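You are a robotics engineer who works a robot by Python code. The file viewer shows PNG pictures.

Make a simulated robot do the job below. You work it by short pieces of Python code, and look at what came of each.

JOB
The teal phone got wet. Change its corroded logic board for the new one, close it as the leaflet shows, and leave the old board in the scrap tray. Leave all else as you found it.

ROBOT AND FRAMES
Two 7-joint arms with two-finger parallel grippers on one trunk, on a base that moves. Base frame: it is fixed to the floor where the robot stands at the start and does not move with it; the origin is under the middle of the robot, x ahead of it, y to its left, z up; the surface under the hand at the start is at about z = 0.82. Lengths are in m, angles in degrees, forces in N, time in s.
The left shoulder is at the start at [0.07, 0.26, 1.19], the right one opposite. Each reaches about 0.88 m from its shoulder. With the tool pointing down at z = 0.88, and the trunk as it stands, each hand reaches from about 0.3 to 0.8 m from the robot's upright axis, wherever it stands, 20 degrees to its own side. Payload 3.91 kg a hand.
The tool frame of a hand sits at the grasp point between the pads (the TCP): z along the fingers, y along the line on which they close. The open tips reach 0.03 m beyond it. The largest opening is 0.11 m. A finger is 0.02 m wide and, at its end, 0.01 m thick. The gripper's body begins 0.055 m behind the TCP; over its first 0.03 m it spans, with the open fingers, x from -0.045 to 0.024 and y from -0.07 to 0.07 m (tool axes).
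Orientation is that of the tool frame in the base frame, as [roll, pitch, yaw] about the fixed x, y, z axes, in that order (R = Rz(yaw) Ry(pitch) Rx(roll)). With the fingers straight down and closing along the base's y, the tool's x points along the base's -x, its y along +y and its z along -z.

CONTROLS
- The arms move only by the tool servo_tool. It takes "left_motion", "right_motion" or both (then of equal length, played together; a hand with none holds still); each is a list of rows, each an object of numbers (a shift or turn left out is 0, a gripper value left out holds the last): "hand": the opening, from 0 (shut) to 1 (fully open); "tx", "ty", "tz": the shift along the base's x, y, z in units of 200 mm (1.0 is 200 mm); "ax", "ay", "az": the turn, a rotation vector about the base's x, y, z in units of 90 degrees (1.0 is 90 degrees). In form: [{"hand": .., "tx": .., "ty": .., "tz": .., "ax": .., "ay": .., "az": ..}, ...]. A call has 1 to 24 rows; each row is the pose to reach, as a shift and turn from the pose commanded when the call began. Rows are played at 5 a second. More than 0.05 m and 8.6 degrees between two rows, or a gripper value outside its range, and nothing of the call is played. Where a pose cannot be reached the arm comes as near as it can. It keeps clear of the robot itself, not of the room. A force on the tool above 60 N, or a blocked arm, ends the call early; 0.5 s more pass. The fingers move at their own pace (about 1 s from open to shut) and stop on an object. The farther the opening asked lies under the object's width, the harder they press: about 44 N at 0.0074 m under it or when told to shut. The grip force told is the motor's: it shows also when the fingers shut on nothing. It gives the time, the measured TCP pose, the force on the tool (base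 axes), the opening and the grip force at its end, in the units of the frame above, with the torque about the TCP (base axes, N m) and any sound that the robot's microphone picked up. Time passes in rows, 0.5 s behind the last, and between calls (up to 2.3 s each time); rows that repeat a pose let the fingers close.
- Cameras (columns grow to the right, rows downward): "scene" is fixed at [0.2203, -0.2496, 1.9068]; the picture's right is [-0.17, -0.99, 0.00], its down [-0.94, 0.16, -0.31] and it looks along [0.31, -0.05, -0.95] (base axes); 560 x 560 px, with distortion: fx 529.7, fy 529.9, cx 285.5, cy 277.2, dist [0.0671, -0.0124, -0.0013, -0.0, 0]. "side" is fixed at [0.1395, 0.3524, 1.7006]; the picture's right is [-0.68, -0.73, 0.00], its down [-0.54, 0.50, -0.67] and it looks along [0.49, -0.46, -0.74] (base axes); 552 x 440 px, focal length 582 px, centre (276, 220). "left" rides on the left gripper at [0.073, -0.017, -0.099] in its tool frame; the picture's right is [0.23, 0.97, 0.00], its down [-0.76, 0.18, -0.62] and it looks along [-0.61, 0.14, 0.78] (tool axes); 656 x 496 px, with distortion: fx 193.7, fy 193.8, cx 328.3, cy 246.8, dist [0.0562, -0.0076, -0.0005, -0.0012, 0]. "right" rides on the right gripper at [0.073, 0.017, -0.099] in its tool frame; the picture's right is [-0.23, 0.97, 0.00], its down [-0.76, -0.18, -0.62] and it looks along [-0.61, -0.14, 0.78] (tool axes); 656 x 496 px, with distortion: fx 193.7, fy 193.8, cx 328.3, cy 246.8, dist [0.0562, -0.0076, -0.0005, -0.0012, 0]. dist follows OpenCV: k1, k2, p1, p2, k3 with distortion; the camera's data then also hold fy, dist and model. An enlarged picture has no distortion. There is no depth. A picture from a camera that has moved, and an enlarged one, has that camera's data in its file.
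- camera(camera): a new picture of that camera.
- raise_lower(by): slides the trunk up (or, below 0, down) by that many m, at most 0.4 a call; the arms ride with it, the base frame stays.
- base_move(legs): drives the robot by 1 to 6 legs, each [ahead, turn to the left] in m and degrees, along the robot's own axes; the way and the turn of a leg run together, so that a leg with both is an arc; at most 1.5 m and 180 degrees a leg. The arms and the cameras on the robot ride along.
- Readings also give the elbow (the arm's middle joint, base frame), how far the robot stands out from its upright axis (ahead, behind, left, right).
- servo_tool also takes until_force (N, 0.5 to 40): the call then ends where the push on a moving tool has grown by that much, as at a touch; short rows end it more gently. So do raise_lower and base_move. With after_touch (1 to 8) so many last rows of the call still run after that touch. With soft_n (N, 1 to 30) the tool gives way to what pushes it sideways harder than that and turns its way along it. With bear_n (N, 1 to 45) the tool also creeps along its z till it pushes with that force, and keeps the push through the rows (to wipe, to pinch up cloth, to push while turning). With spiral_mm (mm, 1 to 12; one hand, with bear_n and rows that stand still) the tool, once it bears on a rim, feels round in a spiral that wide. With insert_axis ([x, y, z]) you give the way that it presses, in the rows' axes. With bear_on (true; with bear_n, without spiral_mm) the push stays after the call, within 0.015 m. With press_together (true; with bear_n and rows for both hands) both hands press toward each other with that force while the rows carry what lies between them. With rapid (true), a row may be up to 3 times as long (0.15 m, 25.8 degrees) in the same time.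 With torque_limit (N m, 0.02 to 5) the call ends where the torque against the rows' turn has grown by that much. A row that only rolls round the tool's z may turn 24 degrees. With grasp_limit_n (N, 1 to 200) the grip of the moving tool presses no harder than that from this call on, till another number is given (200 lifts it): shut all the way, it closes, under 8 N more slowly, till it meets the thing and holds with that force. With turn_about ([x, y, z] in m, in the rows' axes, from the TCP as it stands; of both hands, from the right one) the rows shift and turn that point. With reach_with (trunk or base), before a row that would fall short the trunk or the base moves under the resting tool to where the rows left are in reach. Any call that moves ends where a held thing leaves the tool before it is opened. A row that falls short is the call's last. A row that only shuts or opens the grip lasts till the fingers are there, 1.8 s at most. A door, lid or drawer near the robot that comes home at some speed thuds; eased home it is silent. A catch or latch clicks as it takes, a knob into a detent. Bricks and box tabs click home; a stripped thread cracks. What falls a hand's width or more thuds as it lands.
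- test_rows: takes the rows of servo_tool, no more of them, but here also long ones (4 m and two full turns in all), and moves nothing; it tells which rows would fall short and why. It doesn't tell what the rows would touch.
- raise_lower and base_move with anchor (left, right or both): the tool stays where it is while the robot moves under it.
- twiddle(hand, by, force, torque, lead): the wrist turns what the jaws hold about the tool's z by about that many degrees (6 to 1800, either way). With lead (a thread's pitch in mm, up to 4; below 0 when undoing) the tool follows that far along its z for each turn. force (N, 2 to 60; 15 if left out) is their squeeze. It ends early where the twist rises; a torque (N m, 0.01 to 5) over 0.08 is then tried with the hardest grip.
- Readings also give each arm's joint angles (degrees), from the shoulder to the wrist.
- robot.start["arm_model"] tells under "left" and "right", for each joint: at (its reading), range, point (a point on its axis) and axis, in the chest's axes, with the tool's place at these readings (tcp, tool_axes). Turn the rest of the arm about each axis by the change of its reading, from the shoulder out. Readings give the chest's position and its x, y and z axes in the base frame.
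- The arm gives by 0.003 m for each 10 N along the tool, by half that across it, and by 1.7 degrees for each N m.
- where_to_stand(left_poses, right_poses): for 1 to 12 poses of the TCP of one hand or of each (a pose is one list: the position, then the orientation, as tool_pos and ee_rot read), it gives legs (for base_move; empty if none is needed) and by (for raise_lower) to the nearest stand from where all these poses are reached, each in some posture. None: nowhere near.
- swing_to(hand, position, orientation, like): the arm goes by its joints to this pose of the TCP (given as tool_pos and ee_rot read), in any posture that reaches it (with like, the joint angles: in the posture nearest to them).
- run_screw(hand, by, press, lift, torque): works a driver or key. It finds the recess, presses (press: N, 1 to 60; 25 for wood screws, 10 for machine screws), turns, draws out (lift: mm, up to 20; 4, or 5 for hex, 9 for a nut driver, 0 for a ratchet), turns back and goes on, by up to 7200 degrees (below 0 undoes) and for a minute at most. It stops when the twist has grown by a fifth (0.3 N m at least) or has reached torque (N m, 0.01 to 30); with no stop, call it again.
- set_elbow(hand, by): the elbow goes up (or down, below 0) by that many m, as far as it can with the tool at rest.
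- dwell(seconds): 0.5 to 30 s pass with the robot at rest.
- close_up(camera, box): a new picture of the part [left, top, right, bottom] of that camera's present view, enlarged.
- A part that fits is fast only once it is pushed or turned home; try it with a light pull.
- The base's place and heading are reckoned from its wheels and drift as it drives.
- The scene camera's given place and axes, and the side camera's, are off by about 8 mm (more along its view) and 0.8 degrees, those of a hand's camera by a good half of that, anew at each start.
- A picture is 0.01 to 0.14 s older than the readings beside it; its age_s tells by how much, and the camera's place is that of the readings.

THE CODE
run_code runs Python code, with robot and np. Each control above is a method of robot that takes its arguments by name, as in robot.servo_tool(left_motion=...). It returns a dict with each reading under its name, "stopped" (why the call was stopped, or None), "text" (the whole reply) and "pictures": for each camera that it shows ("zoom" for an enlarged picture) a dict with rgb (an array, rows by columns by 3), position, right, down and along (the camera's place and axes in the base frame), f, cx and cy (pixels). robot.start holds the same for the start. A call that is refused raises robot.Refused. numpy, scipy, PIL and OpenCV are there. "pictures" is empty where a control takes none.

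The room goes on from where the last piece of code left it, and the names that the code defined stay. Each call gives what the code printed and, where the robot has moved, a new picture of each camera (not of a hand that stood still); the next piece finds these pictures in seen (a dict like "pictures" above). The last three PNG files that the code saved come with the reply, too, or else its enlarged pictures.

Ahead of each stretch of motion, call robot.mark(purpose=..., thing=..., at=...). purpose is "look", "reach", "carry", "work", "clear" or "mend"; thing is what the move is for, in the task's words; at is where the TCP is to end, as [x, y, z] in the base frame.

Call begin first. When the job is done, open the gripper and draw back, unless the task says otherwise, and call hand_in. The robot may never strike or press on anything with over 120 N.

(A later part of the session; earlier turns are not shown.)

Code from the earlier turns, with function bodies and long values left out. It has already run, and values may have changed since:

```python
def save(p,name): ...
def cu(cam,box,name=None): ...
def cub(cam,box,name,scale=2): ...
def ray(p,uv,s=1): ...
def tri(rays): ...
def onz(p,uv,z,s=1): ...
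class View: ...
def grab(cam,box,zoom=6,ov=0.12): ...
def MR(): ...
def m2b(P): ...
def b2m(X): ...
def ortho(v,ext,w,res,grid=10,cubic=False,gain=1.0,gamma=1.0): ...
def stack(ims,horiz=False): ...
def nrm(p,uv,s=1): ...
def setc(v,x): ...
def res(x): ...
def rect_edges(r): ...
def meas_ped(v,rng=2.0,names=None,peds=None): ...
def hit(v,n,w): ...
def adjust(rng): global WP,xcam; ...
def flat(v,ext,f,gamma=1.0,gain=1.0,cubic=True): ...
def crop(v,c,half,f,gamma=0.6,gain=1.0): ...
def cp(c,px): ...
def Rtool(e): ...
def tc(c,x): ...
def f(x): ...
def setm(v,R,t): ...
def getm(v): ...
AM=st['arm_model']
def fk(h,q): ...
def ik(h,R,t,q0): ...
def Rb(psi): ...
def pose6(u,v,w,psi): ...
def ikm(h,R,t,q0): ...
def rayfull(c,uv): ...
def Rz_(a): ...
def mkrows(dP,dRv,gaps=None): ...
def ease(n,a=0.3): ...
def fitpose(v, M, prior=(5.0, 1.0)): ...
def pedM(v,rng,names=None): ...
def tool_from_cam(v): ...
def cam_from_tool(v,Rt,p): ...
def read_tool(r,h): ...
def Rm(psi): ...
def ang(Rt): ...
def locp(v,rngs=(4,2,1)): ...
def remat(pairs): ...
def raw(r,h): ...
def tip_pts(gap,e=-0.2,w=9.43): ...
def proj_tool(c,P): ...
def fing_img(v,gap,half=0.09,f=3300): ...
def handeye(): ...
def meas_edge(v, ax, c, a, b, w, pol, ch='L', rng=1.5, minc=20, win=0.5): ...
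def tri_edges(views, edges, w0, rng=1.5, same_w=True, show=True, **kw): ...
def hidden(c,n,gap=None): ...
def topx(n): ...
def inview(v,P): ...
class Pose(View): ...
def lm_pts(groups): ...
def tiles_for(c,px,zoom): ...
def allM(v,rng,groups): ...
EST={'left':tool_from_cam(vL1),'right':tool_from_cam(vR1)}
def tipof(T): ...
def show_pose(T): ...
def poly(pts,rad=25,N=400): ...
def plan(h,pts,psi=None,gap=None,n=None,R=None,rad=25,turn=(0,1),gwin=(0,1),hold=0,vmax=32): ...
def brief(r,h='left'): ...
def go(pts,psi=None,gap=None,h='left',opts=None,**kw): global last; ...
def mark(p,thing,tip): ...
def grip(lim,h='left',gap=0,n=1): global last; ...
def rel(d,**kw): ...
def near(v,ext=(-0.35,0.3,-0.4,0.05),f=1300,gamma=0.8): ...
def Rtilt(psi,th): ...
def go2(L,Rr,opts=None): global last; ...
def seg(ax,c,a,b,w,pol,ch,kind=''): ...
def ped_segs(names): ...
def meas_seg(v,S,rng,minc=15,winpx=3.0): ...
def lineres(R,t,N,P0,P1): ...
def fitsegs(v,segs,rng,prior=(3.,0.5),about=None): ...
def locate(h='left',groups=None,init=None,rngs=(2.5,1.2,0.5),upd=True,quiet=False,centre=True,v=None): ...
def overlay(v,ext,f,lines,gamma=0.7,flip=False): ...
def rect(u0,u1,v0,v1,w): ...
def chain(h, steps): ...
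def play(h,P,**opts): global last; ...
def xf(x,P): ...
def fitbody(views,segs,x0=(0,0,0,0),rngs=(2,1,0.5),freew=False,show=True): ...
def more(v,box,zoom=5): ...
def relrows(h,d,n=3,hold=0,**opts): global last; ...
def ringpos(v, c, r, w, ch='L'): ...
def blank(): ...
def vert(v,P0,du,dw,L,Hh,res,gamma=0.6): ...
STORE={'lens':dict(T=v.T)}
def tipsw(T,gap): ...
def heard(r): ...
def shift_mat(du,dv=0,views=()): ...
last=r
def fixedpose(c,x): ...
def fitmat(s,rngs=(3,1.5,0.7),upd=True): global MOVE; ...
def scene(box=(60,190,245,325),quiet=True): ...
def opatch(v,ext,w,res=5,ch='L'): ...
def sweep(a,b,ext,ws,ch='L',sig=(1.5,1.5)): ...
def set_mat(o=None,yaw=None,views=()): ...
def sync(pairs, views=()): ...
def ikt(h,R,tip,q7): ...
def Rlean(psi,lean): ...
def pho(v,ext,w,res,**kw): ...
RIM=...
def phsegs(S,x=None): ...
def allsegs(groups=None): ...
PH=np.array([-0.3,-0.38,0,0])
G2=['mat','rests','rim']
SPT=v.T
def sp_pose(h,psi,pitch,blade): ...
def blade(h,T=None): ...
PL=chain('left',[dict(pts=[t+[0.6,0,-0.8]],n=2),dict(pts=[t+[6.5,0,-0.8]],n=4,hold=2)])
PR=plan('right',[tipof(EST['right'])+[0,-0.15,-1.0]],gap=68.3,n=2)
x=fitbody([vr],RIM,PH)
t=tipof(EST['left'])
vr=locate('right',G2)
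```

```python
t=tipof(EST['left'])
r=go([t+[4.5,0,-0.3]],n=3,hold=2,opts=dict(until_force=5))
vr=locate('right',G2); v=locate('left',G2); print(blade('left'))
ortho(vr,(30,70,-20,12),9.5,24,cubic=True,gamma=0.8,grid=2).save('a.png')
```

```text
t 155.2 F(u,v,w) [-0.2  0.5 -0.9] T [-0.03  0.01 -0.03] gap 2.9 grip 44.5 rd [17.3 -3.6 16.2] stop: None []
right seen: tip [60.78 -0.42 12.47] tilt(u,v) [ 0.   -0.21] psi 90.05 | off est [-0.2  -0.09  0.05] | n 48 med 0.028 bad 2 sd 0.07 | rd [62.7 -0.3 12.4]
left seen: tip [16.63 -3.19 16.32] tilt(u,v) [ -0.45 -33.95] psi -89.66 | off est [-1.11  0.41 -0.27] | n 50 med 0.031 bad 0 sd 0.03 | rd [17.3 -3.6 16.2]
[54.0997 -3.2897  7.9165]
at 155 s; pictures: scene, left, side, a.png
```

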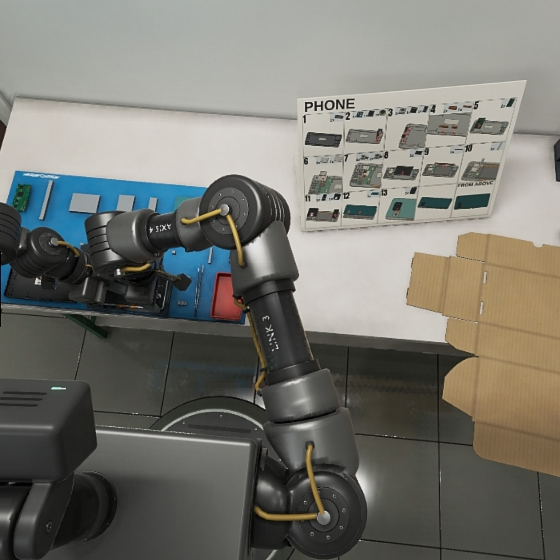

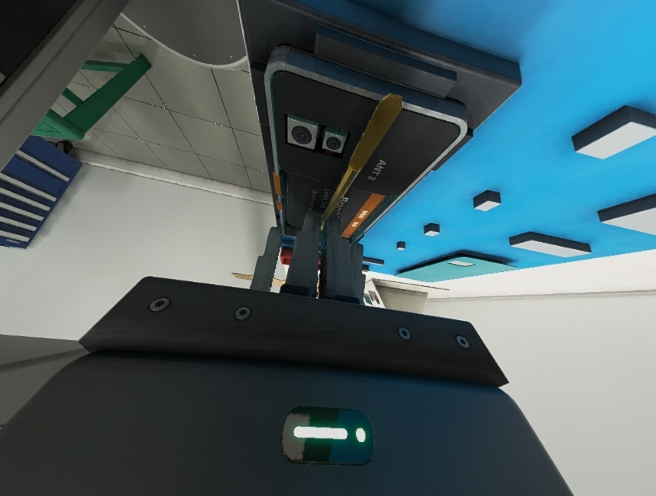

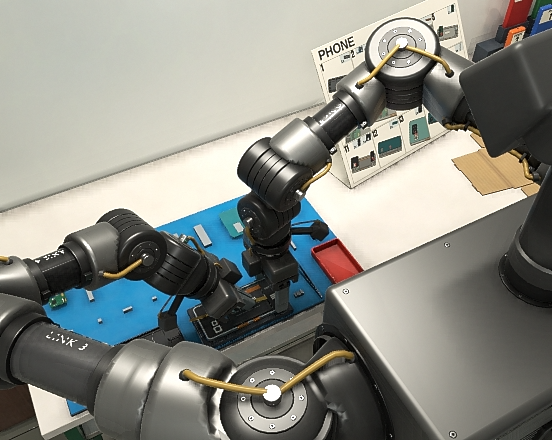

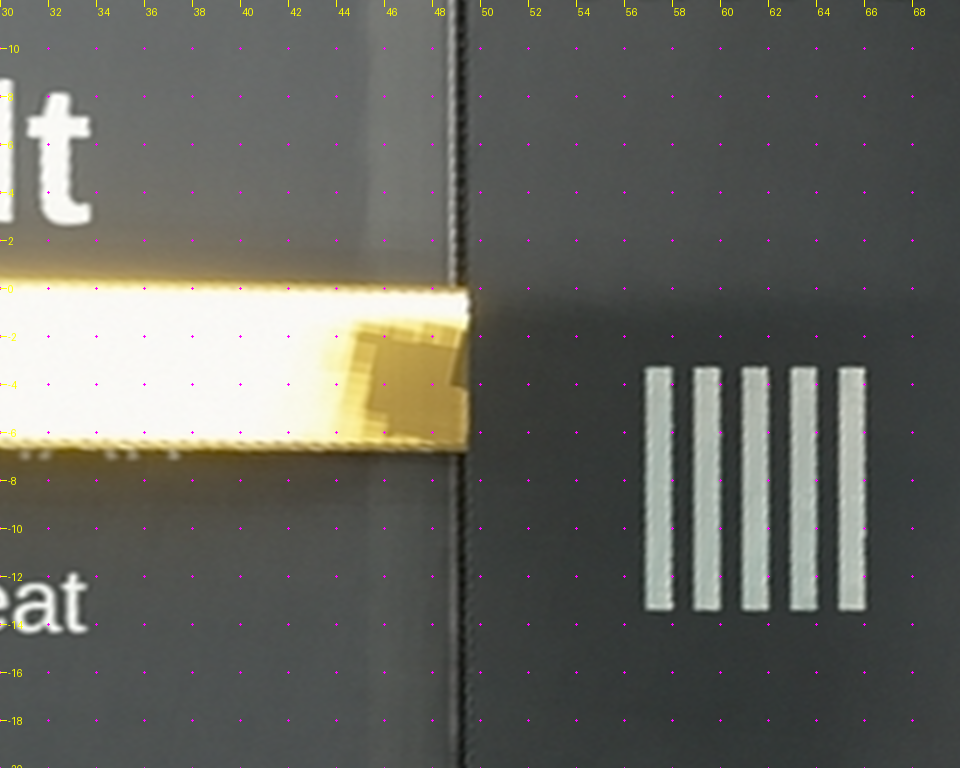

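```python
vr=more(vr,[270,185,420,260])
w=tipof(EST['right'])[2]
a=ortho(vr,(45,80,26,42),w,24,cubic=True,gamma=0.7,grid=2); b=ortho(vr,(45,80,-42,-26),w,24,cubic=True,gamma=0.7,grid=2)
stack([a,b]).save('a.png')
print(last['right_finger_gap'], getm(vr)[1])
```

```text
0.0675 [143.2479 -10.5667 148.8415]
at 155 s; pictures: a.png
```

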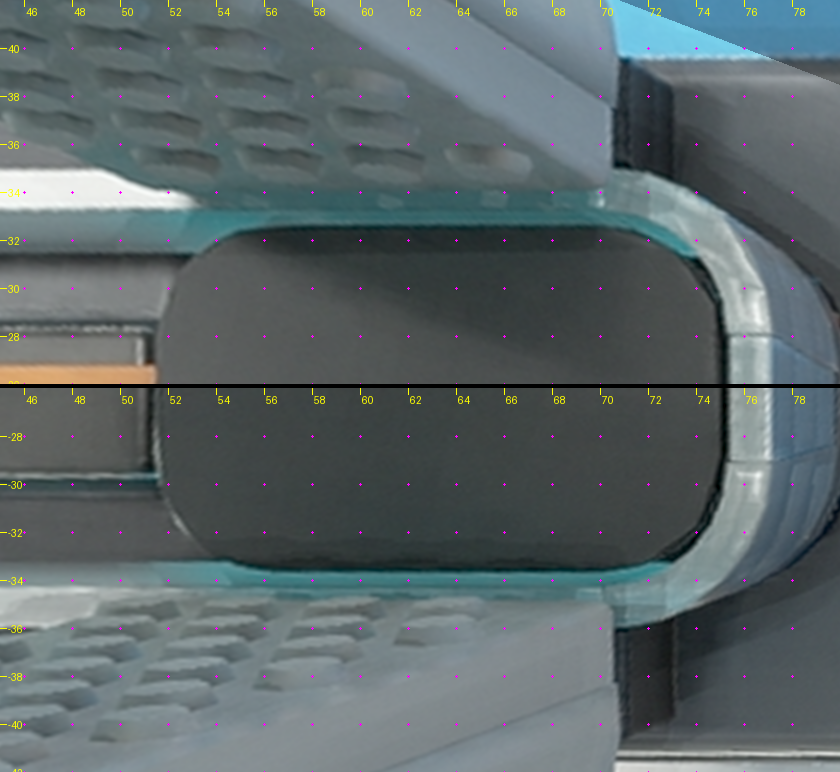

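```python
t=tipof(EST['right'])
mark('work','phone frame, held down by its rim',[t[0],-0.36,11.2])
rows,T=chain('right',[dict(pts=[[t[0],-0.36,12.2]],gap=69.2,n=2,hold=1),dict(pts=[[t[0],-0.36,7.9]],n=3,hold=2)])
for q in rows: q['hand']=69.2/110
r=play('right',(rows,T)); CMD={'right':T}
vr=locate('right',G2); vr=more(vr,[270,185,420,260]); 
w=tipof(EST['right'])[2]
a=ortho(vr,(45,80,26,42),w,24,cubic=True,gamma=0.7,grid=2); b=ortho(vr,(45,80,-42,-26),w,24,cubic=True,gamma=0.7,grid=2)
stack([a,b]).save('a.png')
```

```text
t 157.0 F(u,v,w) [ 1.2 -1.   8.8] T [-0.02 -0.03  0.  ] gap 69.3 grip 0.0 rd [61.3  1.2 11.7] stop: None []
right seen: tip [60.49  0.03 10.92] tilt(u,v) [ 0.05 -0.23] psi 90.03 | off est [-0.29  0.39  3.02] | n 47 med 0.033 bad 2 sd 0.07 | rd [61.3  1.2 11.7]
at 157 s; pictures: scene, side, a.png
```

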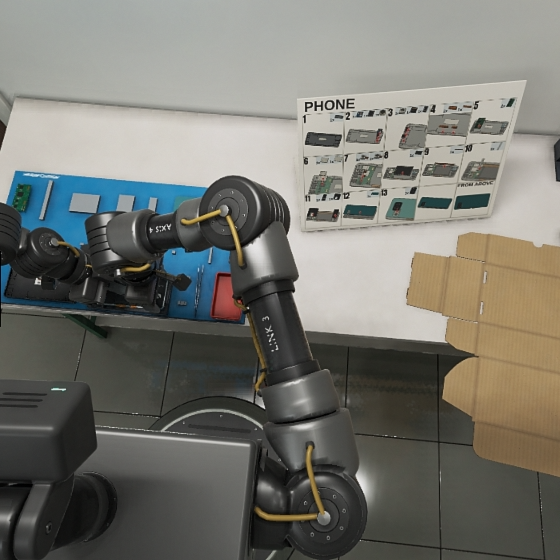

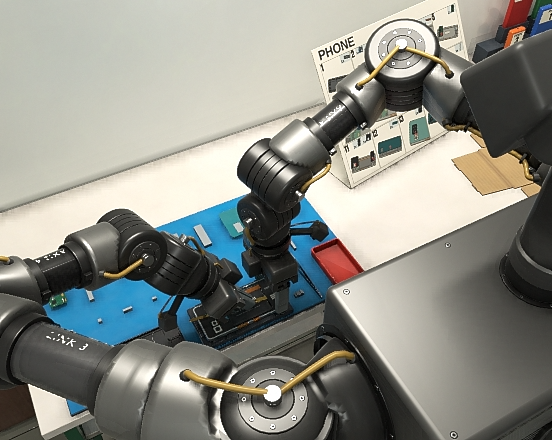

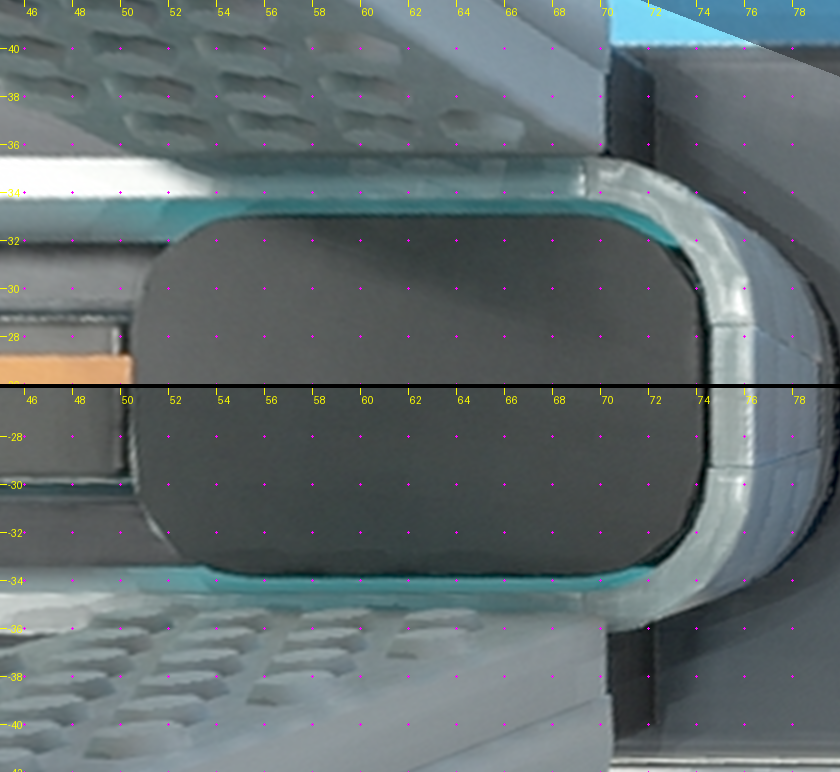

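```python
t=tipof(EST['left'])
mark('work','lower inner cover, pried up',t+[0,0,4])
r=go([t+[0.3,0,4]],n=5,hold=2); brief(r,'right'); print(heard(r))
vr=locate('right',G2); v=locate('left',G2); print(blade('left'))
ortho(vr,(35,85,-42,42),10.7,10,cubic=True,gamma=0.7,grid=5).save('a.png')
```

```text
t 158.5 F(u,v,w) [ 0.5 -1.2 -0.3] T [-0.01  0.03  0.  ] gap 2.9 grip 44.2 rd [18.6 -2.5 20.5] stop: None ['heard: pop']
t 158.5 F(u,v,w) [ 0.4 -0.2  7.6] T [-0.02 -0.02  0.02] gap 69.3 grip 0.1 rd [61.3  1.2 11.7] stop: None ['heard: pop']
['heard: pop']
right seen: tip [60.45  0.03 10.91] tilt(u,v) [ 0.07 -0.21] psi 90.04 | off est [-0.04  0.   -0.01] | n 47 med 0.039 bad 2 sd 0.07 | rd [61.3  1.2 11.7]
left seen: tip [17.21 -3.22 20.21] tilt(u,v) [ -0.39 -33.95] psi -89.67 | off est [ 0.28 -0.03 -0.11] | n 49 med 0.031 bad 0 sd 0.04 | rd [18.6 -2.5 20.5]
[54.6826 -3.2966 11.8045]
at 159 s; pictures: scene, left, side, a.png
```

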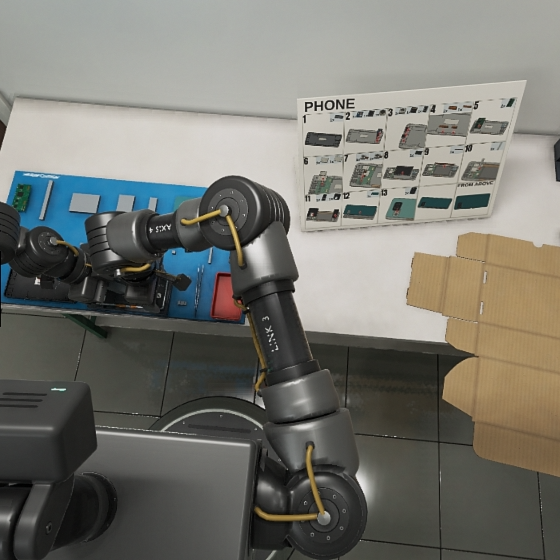

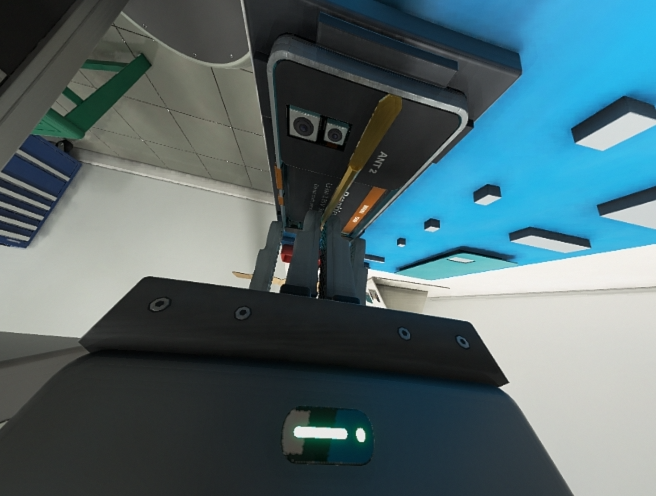

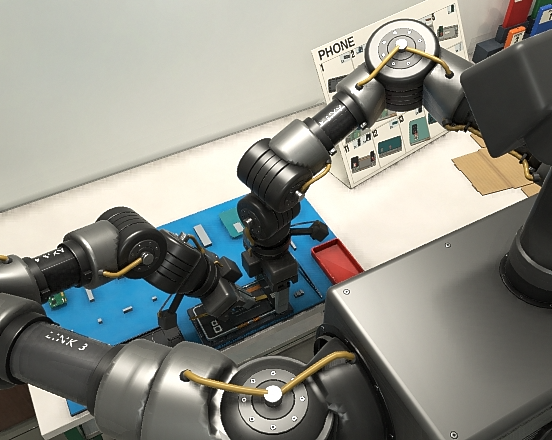

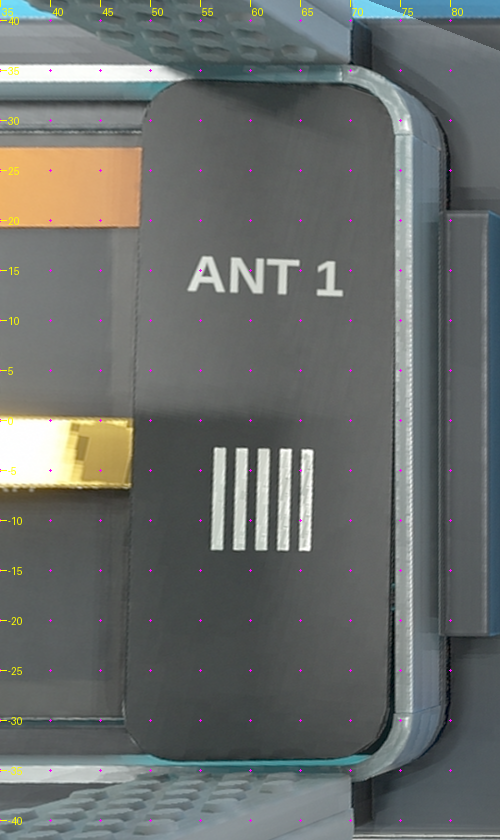

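```python
t=tipof(EST['left']); tr=tipof(EST['right'])
mark('reach','lower inner cover',[tr[0],tr[1],11.4])
PL=plan('left',[t+[1.5,0.5,1.5]],n=3)
EST['right']=CMD['right']
PR=plan('right',[tipof(CMD['right'])+[0,-0.3,3.4]],n=3,hold=1)
r=go2(PL,PR)
vr=locate('right',G2); v=locate('left',G2); print(blade('left'))
ortho(vr,(35,85,-42,42),10.7,10,cubic=True,gamma=0.7,grid=5).save('a.png')
```

```text
t 159.6 F(u,v,w) [ 0.7 -0.  -0.1] T [-0.01 -0.01 -0.02] gap 2.9 grip 43.8 rd [19.9 -2.5 22.6] stop: None []
t 159.6 F(u,v,w) [ 0.7  0.9 -0.3] T [0.04 0.01 0.  ] gap 69.4 grip 0.1 rd [61.   0.1 12.3] stop: None []
right seen: tip [60.22 -0.78 11.94] tilt(u,v) [ 0.02 -0.19] psi 90.04 | off est [-0.56 -0.12  0.64] | n 49 med 0.048 bad 2 sd 0.06 | rd [61.   0.1 12.3]
left seen: tip [18.96 -2.73 22.  ] tilt(u,v) [ -0.43 -33.94] psi -89.65 | off est [ 0.25 -0.01  0.29] | n 52 med 0.042 bad 0 sd 0.04 | rd [19.9 -2.5 22.6]
[56.4293 -2.8206 13.5898]
at 160 s; pictures: scene, side, a.png
```

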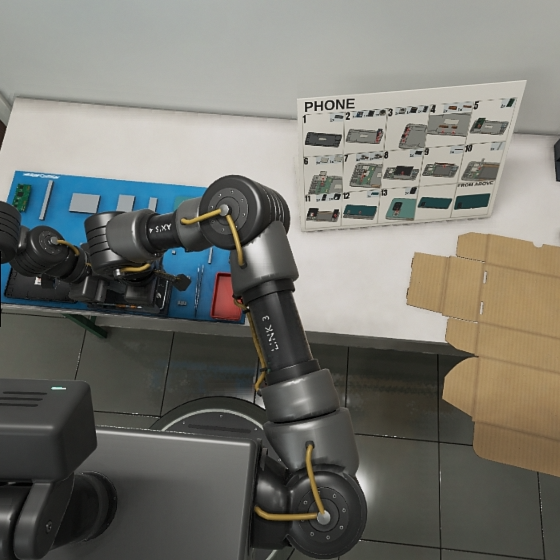

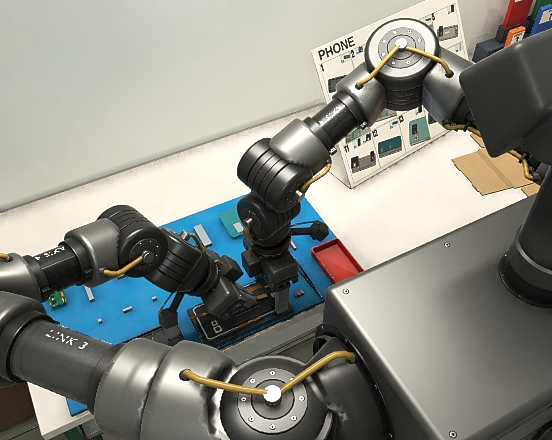

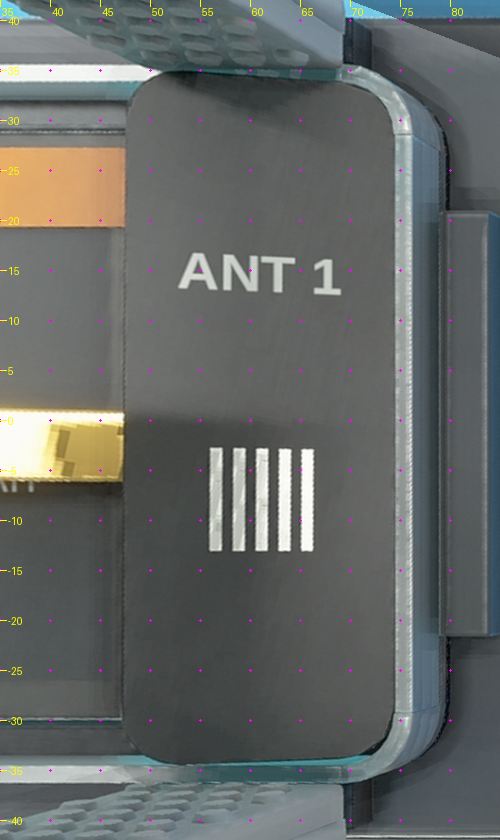

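```python
r=grip(12,'right',gap=55,n=2)
vr=locate('right',G2)
ortho(vr,(35,85,-42,42),10.7,10,cubic=True,gamma=0.7,grid=5).save('a.png')
s=scene(); ortho(s,(-310,250,-70,240),-8,2,grid=20,cubic=True).save('b.png')
```

```text
t 160.5 F(u,v,w) [ 0.2  0.1 -0.2] T [-0.02  0.02 -0.05] gap 66.7 grip 11.5 rd [61.2  0.4 12.3] stop: None []
right seen: tip [60.39 -0.51 11.92] tilt(u,v) [ 0.01 -0.23] psi 90.03 | off est [ 0.17  0.27 -0.02] | n 47 med 0.043 bad 2 sd 0.08 | rd [61.2  0.4 12.3]
at 161 s; pictures: scene, side, a.png, b.png
```

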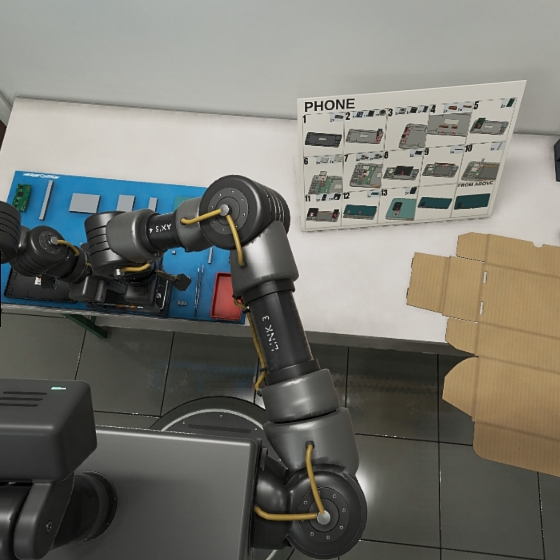

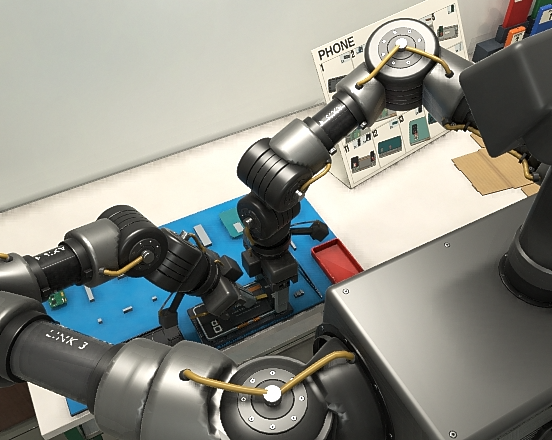

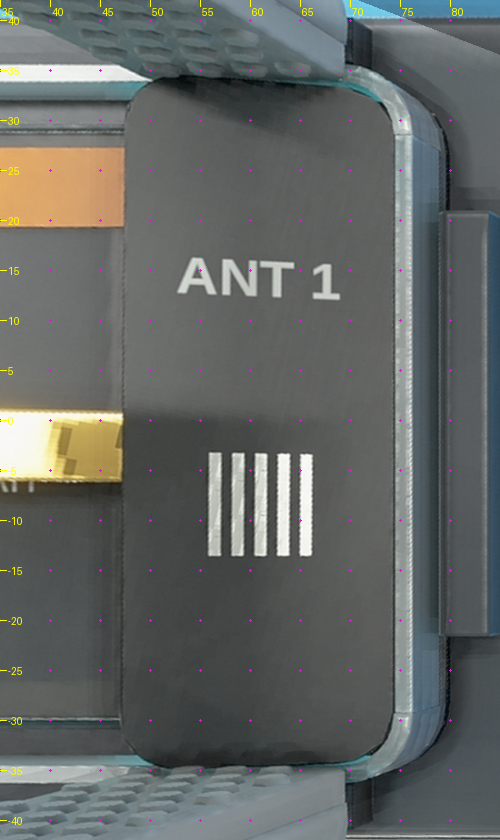

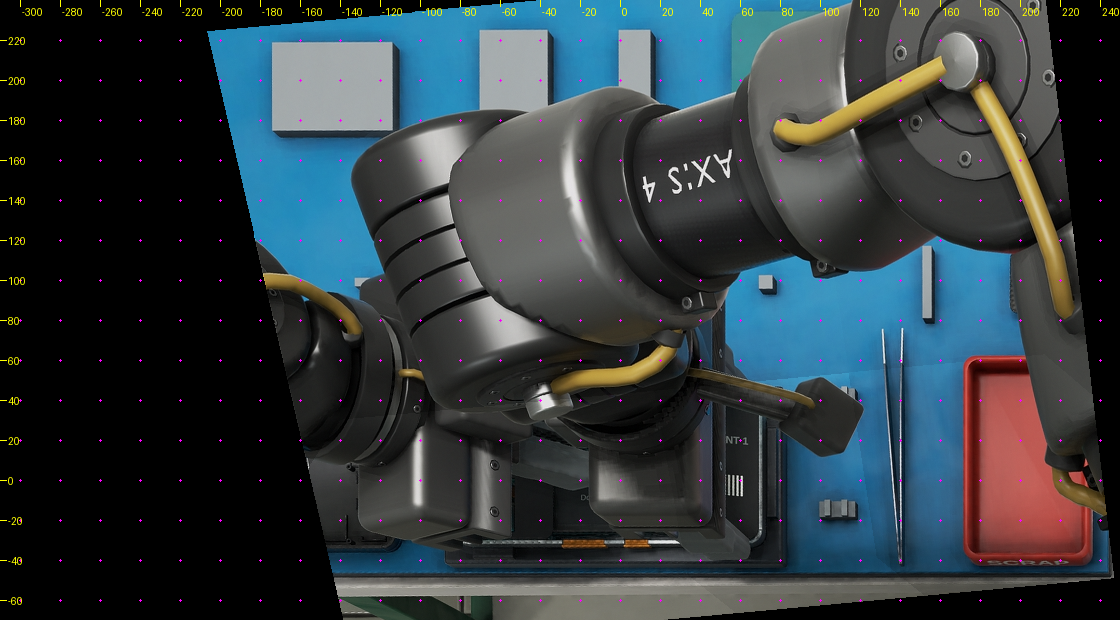

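```python
t=tipof(EST['left']); tr=tipof(EST['right'])
STORE['lcov_pick']=(EST['right'],PH.copy())
dst=np.array([50,100,-2.5])
PR=plan('right',[tr+[0,0,20],[55,100,30],dst],n=13,hold=1,rad=18)
PL=plan('left',[t+[-8,0,1],t+[-30,0,22]],n=8,rad=6)
print(robot.test_rows(right_motion=PR[0])['text'][:400])
mark('carry','lower inner cover',dst)
r=go2(PL,PR)
vr=locate('right',['mat','rests','rim'])
ortho(vr,(10,90,50,150),-2,8,cubic=True,gamma=0.7,grid=10).save('a.png')
```

```text
every row is in reach
t 163.4 F(u,v,w) [ 0.7 -0.7 -0.9] T [ 0.01  0.01 -0.02] gap 2.9 grip 44.1 rd [-10.5  -3.4  43.9] stop: None []
t 163.4 F(u,v,w) [ 0.5 -0.5 -0.5] T [0.   0.02 0.02] gap 66.7 grip 11.7 rd [ 52.  100.   -3.7] stop: None []
right seen: tip [50.91 99.2  -3.33] tilt(u,v) [-0.1  -0.04] psi 90.10 | off est [ 0.91 -0.8  -0.83] | n 42 med 0.053 bad 4 sd 0.02 | rd [ 52.  100.   -3.7]
at 163 s; pictures: scene, right, left, side, a.png
```

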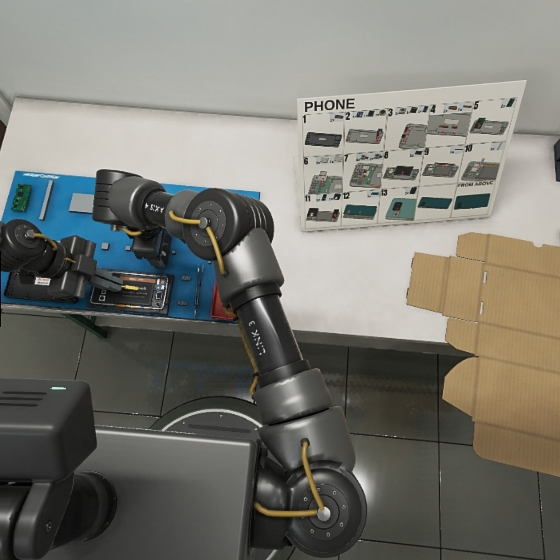

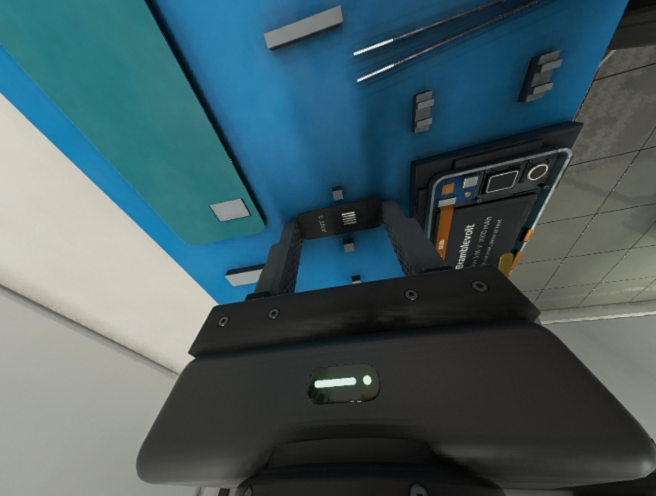

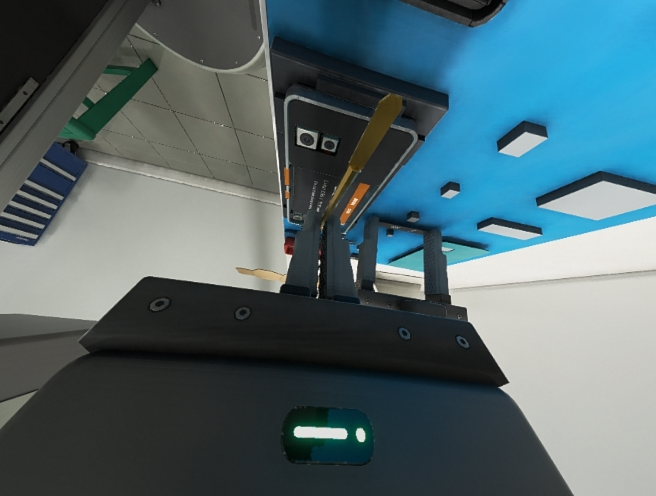

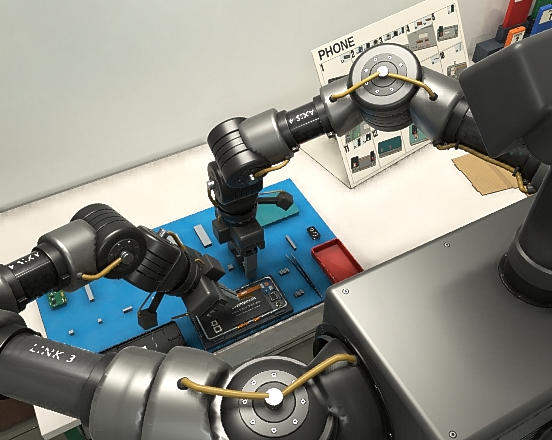

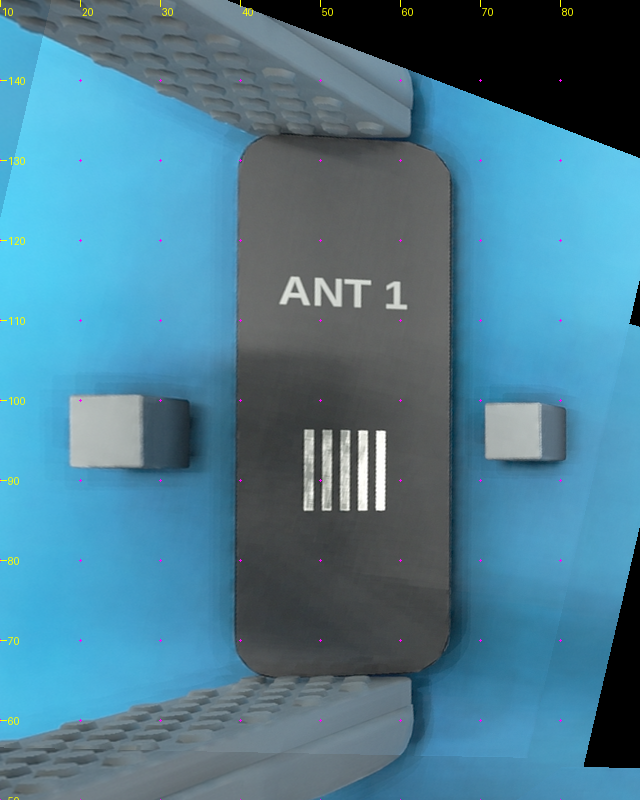

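```python
import cv2
p=seen['scene']
def scpx(px,w):
    K=np.array([[529.7,0,285.5],[0,529.9,277.2],[0,0,1]]); n=cv2.undistortPoints(np.array([[px]],float),K,np.array([0.0671,-0.0124,-0.0013,0,0]))[0,0]
    return hit(s,n,w)[0]
for px in [(302,230),(488,218)]: print(scpx(px,-11))
for w in (150,200,250): print(w,scpx((297,97),w),scpx((527,80),w))
print(last['right_joint angles'],last['left_joint angles'])
for lean in (25,30,35,40):
    for tip in ([110,-9.5,1],[290,-9.5,50],[250,-9.5,50]):
        print(lean,tip,ikt('right',Rlean(180,lean),tip,last['right_joint angles'][6]-60))
print(AM['right']['range'])
print(show_pose(SPT))
```

```text
[347.7648 178.241  -11.    ]
[756.0095 243.4372 -11.    ]
150 [314.3974 402.4707 150.    ] [780.7592 480.0112 150.    ]
200 [316.9165 364.2835 200.    ] [758.0147 437.6236 200.    ]
250 [319.4356 326.0963 250.    ] [735.2703 395.2359 250.    ]
[97.3, -20.2, -121.4, 64.4, -61.6, 20.4, 87.9] [90.2, 50.6, -106.0, 125.9, -44.6, 1.7, 71.8]
25 [110, -9.5, 1] (array([  96.,   -9., -117.,   80.,  -63.,   36.,    1.]), np.float64(0.0), 13)
25 [290, -9.5, 50] (array([ 105.,   17., -120.,  105.,  -64.,   33.,   -4.]), np.float64(0.0), 20)
25 [250, -9.5, 50] (array([ 105.,   11., -118.,  102.,  -63.,   34.,   -1.]), np.float64(0.0), 21)
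30 [110, -9.5, 1] (array([  96.,  -11., -119.,   74.,  -64.,   43.,   -3.]), np.float64(0.0), 12)
30 [290, -9.5, 50] (array([ 105.,   15., -122.,  100.,  -64.,   39.,   -8.]), np.float64(0.0), 19)
30 [250, -9.5, 50] (array([ 104.,   10., -120.,   97.,  -63.,   40.,   -5.]), np.float64(0.0), 20)
35 [110, -9.5, 1] (array([  95.,  -13., -123.,   68.,  -64.,   51.,   -8.]), np.float64(0.0), 9)
35 [290, -9.5, 50] (array([ 104.,   13., -124.,   95.,  -65.,   46.,  -12.]), np.float64(0.0), 18)
35 [250, -9.5, 50] (array([ 103.,    8., -123.,   92.,  -64.,   47.,   -9.]), np.float64(0.0), 20)
40 [110, -9.5, 1] (array([  95.,  -16., -129.,   63.,  -62.,   61.,  -11.]), np.float64(0.0), 6)
40 [290, -9.5, 50] (array([ 103.,   10., -127.,   90.,  -66.,   52.,  -16.]), np.float64(0.0), 17)
40 [250, -9.5, 50] (array([ 102.,    6., -126.,   87.,  -65.,   54.,  -13.]), np.float64(0.0), 19)
[[-66.0, 170.0], [-23.0, 147.0], [-147.0, 147.0], [2.0, 144.0], [-84.0, 84.0], [-115.0, 115.0], [-172.0, 172.0]]
tip [109.29 -10.6    0.98] tilt(u,v) [-45.43  -0.56] psi 179.81
at 163 s; pictures: none, as the robot has not moved
```

```python
tr=tipof(EST['right'])
mark('carry','lower inner cover',[48.5,100,-5.8])
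rows,T=plan('right',[[48.5,100,-5.8]],n=2,hold=1)
rows+= [dict(rows[-1],hand=75/110)]*2
r=play('right',(rows,T))
vr=locate('right',['mat','rests','rim'])
vr=more(vr,[420,120,600,260])
ortho(vr,(10,90,50,150),-7.2,8,cubic=True,gamma=0.7,grid=10).save('a.png')
ortho(vr,(35,80,-38,38),8,12,cubic=True,gamma=0.7,grid=5).save('b.png')
```

```text
t 164.7 F(u,v,w) [ 0.2 -0.   0.6] T [0.   0.   0.01] gap 74.9 grip 0.2 rd [ 50.2 101.2  -5.2] stop: None []
right seen: tip [48.65 99.64 -5.95] tilt(u,v) [-0.08 -0.04] psi 90.11 | off est [ 0.15 -0.36 -0.15] | n 41 med 0.066 bad 3 sd 0.03 | rd [ 50.2 101.2  -5.2]
at 165 s; pictures: scene, right, side, a.png, b.png
```

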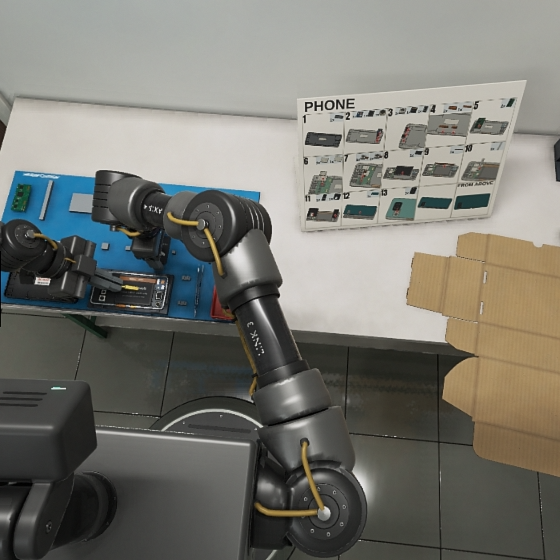

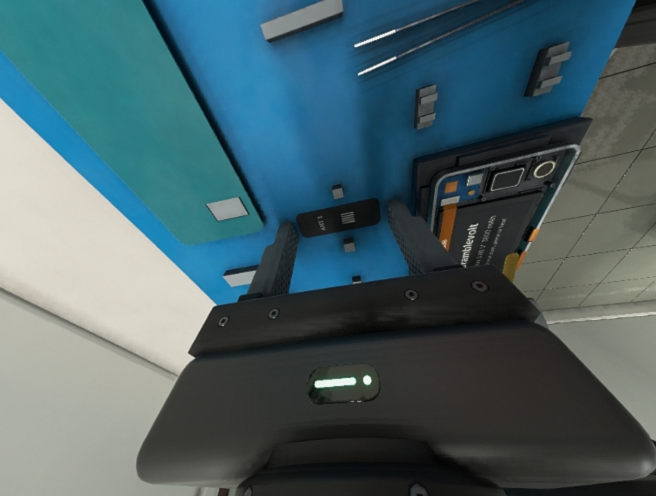

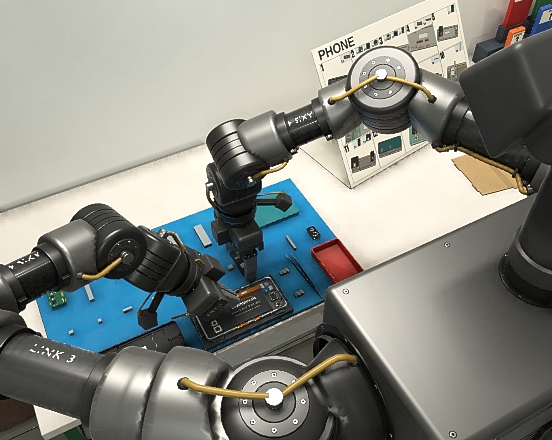

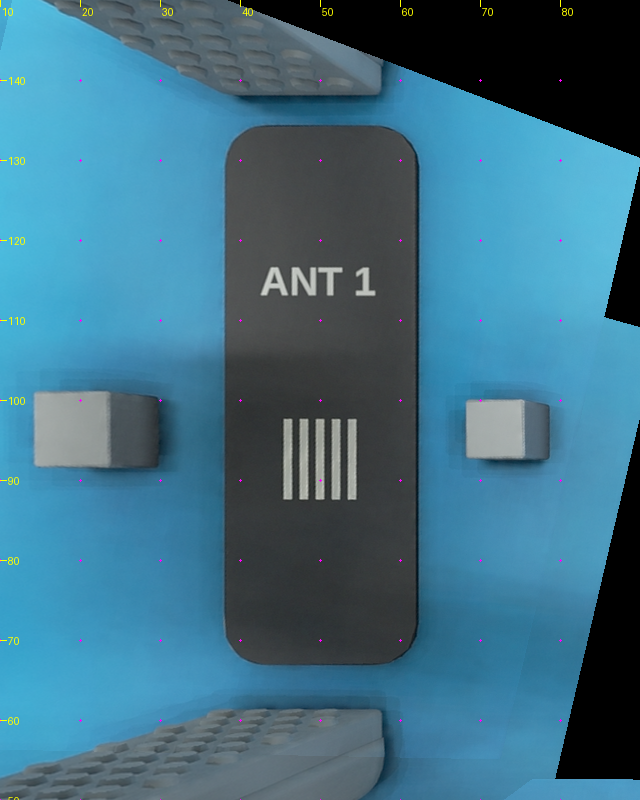

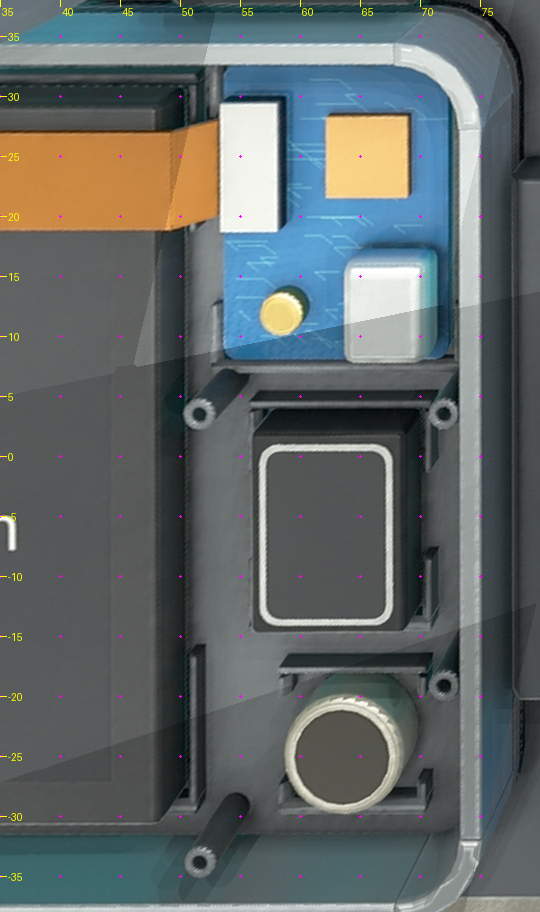

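```python
STORE['lcov']=dict(c=(50.1,100.7))
tr=tipof(EST['right']); t=tipof(EST['left'])
PR=plan('right',[tr+[0,0,40],[275,-9.5,55]],R=Rlean(180,33),gap=20,n=17,rad=30,turn=(0.1,1),gwin=(0.2,0.9))
dst=tipof(SPT)+[0,0,6]
rows,T=plan('left',[[dst[0],dst[1],42],dst],R=SPT[0],n=19,rad=35,turn=(0,0.85),hold=1)
z=dict(tx=0,ty=0,tz=0,ax=0,ay=0,az=0)
PL=([dict(z) for _ in range(4)]+rows,T)
for P in (PL,PR):
    A=np.array([[q[k] for k in ('tx','ty','tz','ax','ay','az')] for q in P[0]]); d=np.diff(np.r_[np.zeros((1,6)),A],axis=0); print(np.linalg.norm(d[:,:3],axis=1).max()*200,np.linalg.norm(d[:,3:],axis=1).max()*90)
print(robot.test_rows(right_motion=PR[0])['text'][:400]); print(robot.test_rows(left_motion=PL[0])['text'][:400])
```

```text
13.27714139148701 7.980313191409029
23.9158101535252 8.825064250733856
every row is in reach
left hand would fall short: row 12, 13, 14, 15, 16, 17, 18, 19, 20, 21, 22, 23, 24 (row 12: the arm would meet the other arm; short by 0.009 m and 6.0 degrees; the last pose is in reach with the trunk moved by -0.35 m; with reach_with the robot looks for a place from which the rows are in reach)
at 165 s; pictures: scene, side
```

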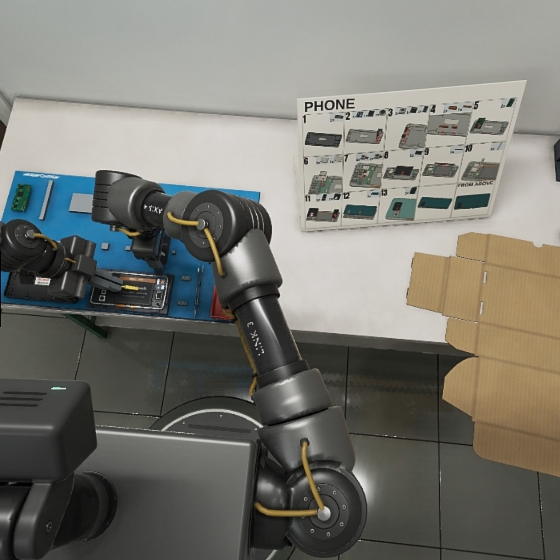

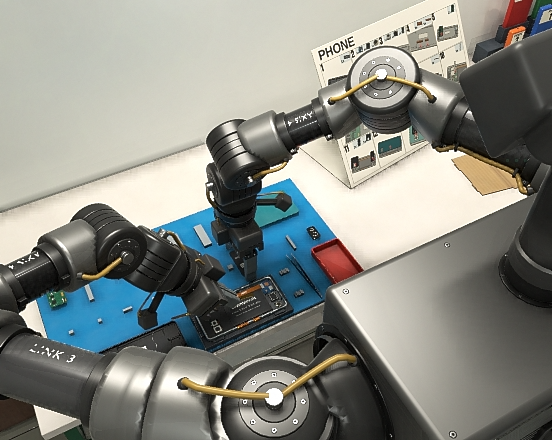

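```python
PR=plan('right',[tr+[0,0,40],[285,-9.5,55]],R=Rlean(180,33),gap=20,n=18,rad=30,turn=(0.05,1),gwin=(0.2,0.9))
def pad(P,n): return (P[0]+[dict(P[0][-1]) for _ in range(n-len(P[0]))],P[1])
def delay(P,k): return ([dict(tx=0,ty=0,tz=0,ax=0,ay=0,az=0) for _ in range(k)]+P[0],P[1])
def steps(P):
    A=np.array([[q[k] for k in ('tx','ty','tz','ax','ay','az')] for q in P[0]]); d=np.diff(np.r_[np.zeros((1,6)),A],axis=0); return len(A),round(np.linalg.norm(d[:,:3],axis=1).max()*200,1),round(np.linalg.norm(d[:,3:],axis=1).max()*90,2)
def test2(PL,PR):
    n=max(len(PL[0]),len(PR[0])); print(steps(PL),steps(PR),robot.test_rows(left_motion=pad(PL,n)[0],right_motion=pad(PR,n)[0])['text'][:500])
PL=delay(plan('left',[[dst[0],dst[1],42],dst],R=SPT[0],n=18,rad=35,turn=(0,0.88)),6)
test2(PL,PR)
```

```text
(24, np.float64(13.9), np.float64(8.14)) (18, np.float64(23.2), np.float64(7.9)) every row is in reach
at 165 s; pictures: scene, side
```

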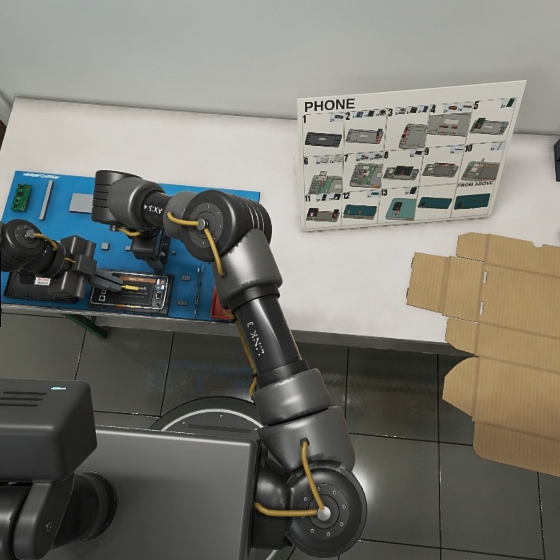

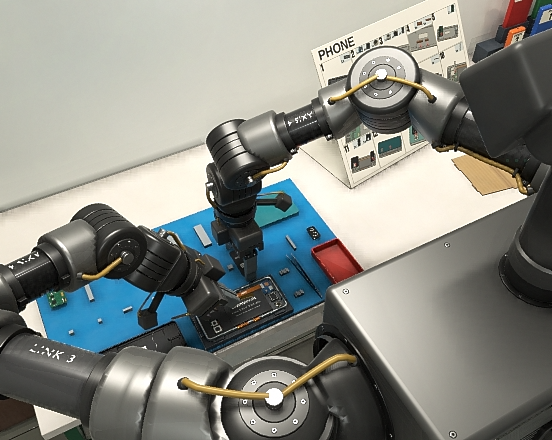

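```python
v=locate('left',G2)
PL=delay(plan('left',[[dst[0],dst[1],42],dst],R=SPT[0],n=18,rad=35,turn=(0,0.88)),6)
mark('carry','pry tool, back to its rests',dst)
r=go2(PL,PR)
v=locate('left',['mat','rests'])
vr=locate('right',['mat','rests','rim'])
near(v,(-0.5,0.5,-0.8,0.1),900).save('a.png')
```

```text
left seen: tip [-11.1   -3.34  42.86] tilt(u,v) [ -0.44 -33.92] psi -89.64 | off est [-0.05 -0.61 -1.15] | n 59 med 0.046 bad 0 sd 0.04 | rd [-10.5  -3.5  43.9]
t 169.9 F(u,v,w) [0.  0.6 0.7] T [-0.02  0.02  0.  ] gap 2.9 grip 44.3 rd [111.  -10.2   7.4] stop: None []
t 169.9 F(u,v,w) [-0.5 -0.5  0. ] T [ 0.02 -0.01 -0.01] gap 20.6 grip 0.0 rd [285.6  -9.3  56.7] stop: None []
left seen: tip [108.69  -9.68   6.72] tilt(u,v) [-44.72  -0.35] psi 179.64 | off est [-0.6   0.92 -0.26] | n 10 med 0.047 bad 0 sd 0.14 | rd [111.  -10.2   7.4]
right seen: tip [284.33  -8.02  55.99] tilt(u,v) [-32.82  -0.3 ] psi -179.79 | off est [-0.67  1.48  0.99] | n 10 med 0.038 bad 0 sd 0.74 | rd [285.6  -9.3  56.7]
at 170 s; pictures: scene, right, left, side, a.png
```

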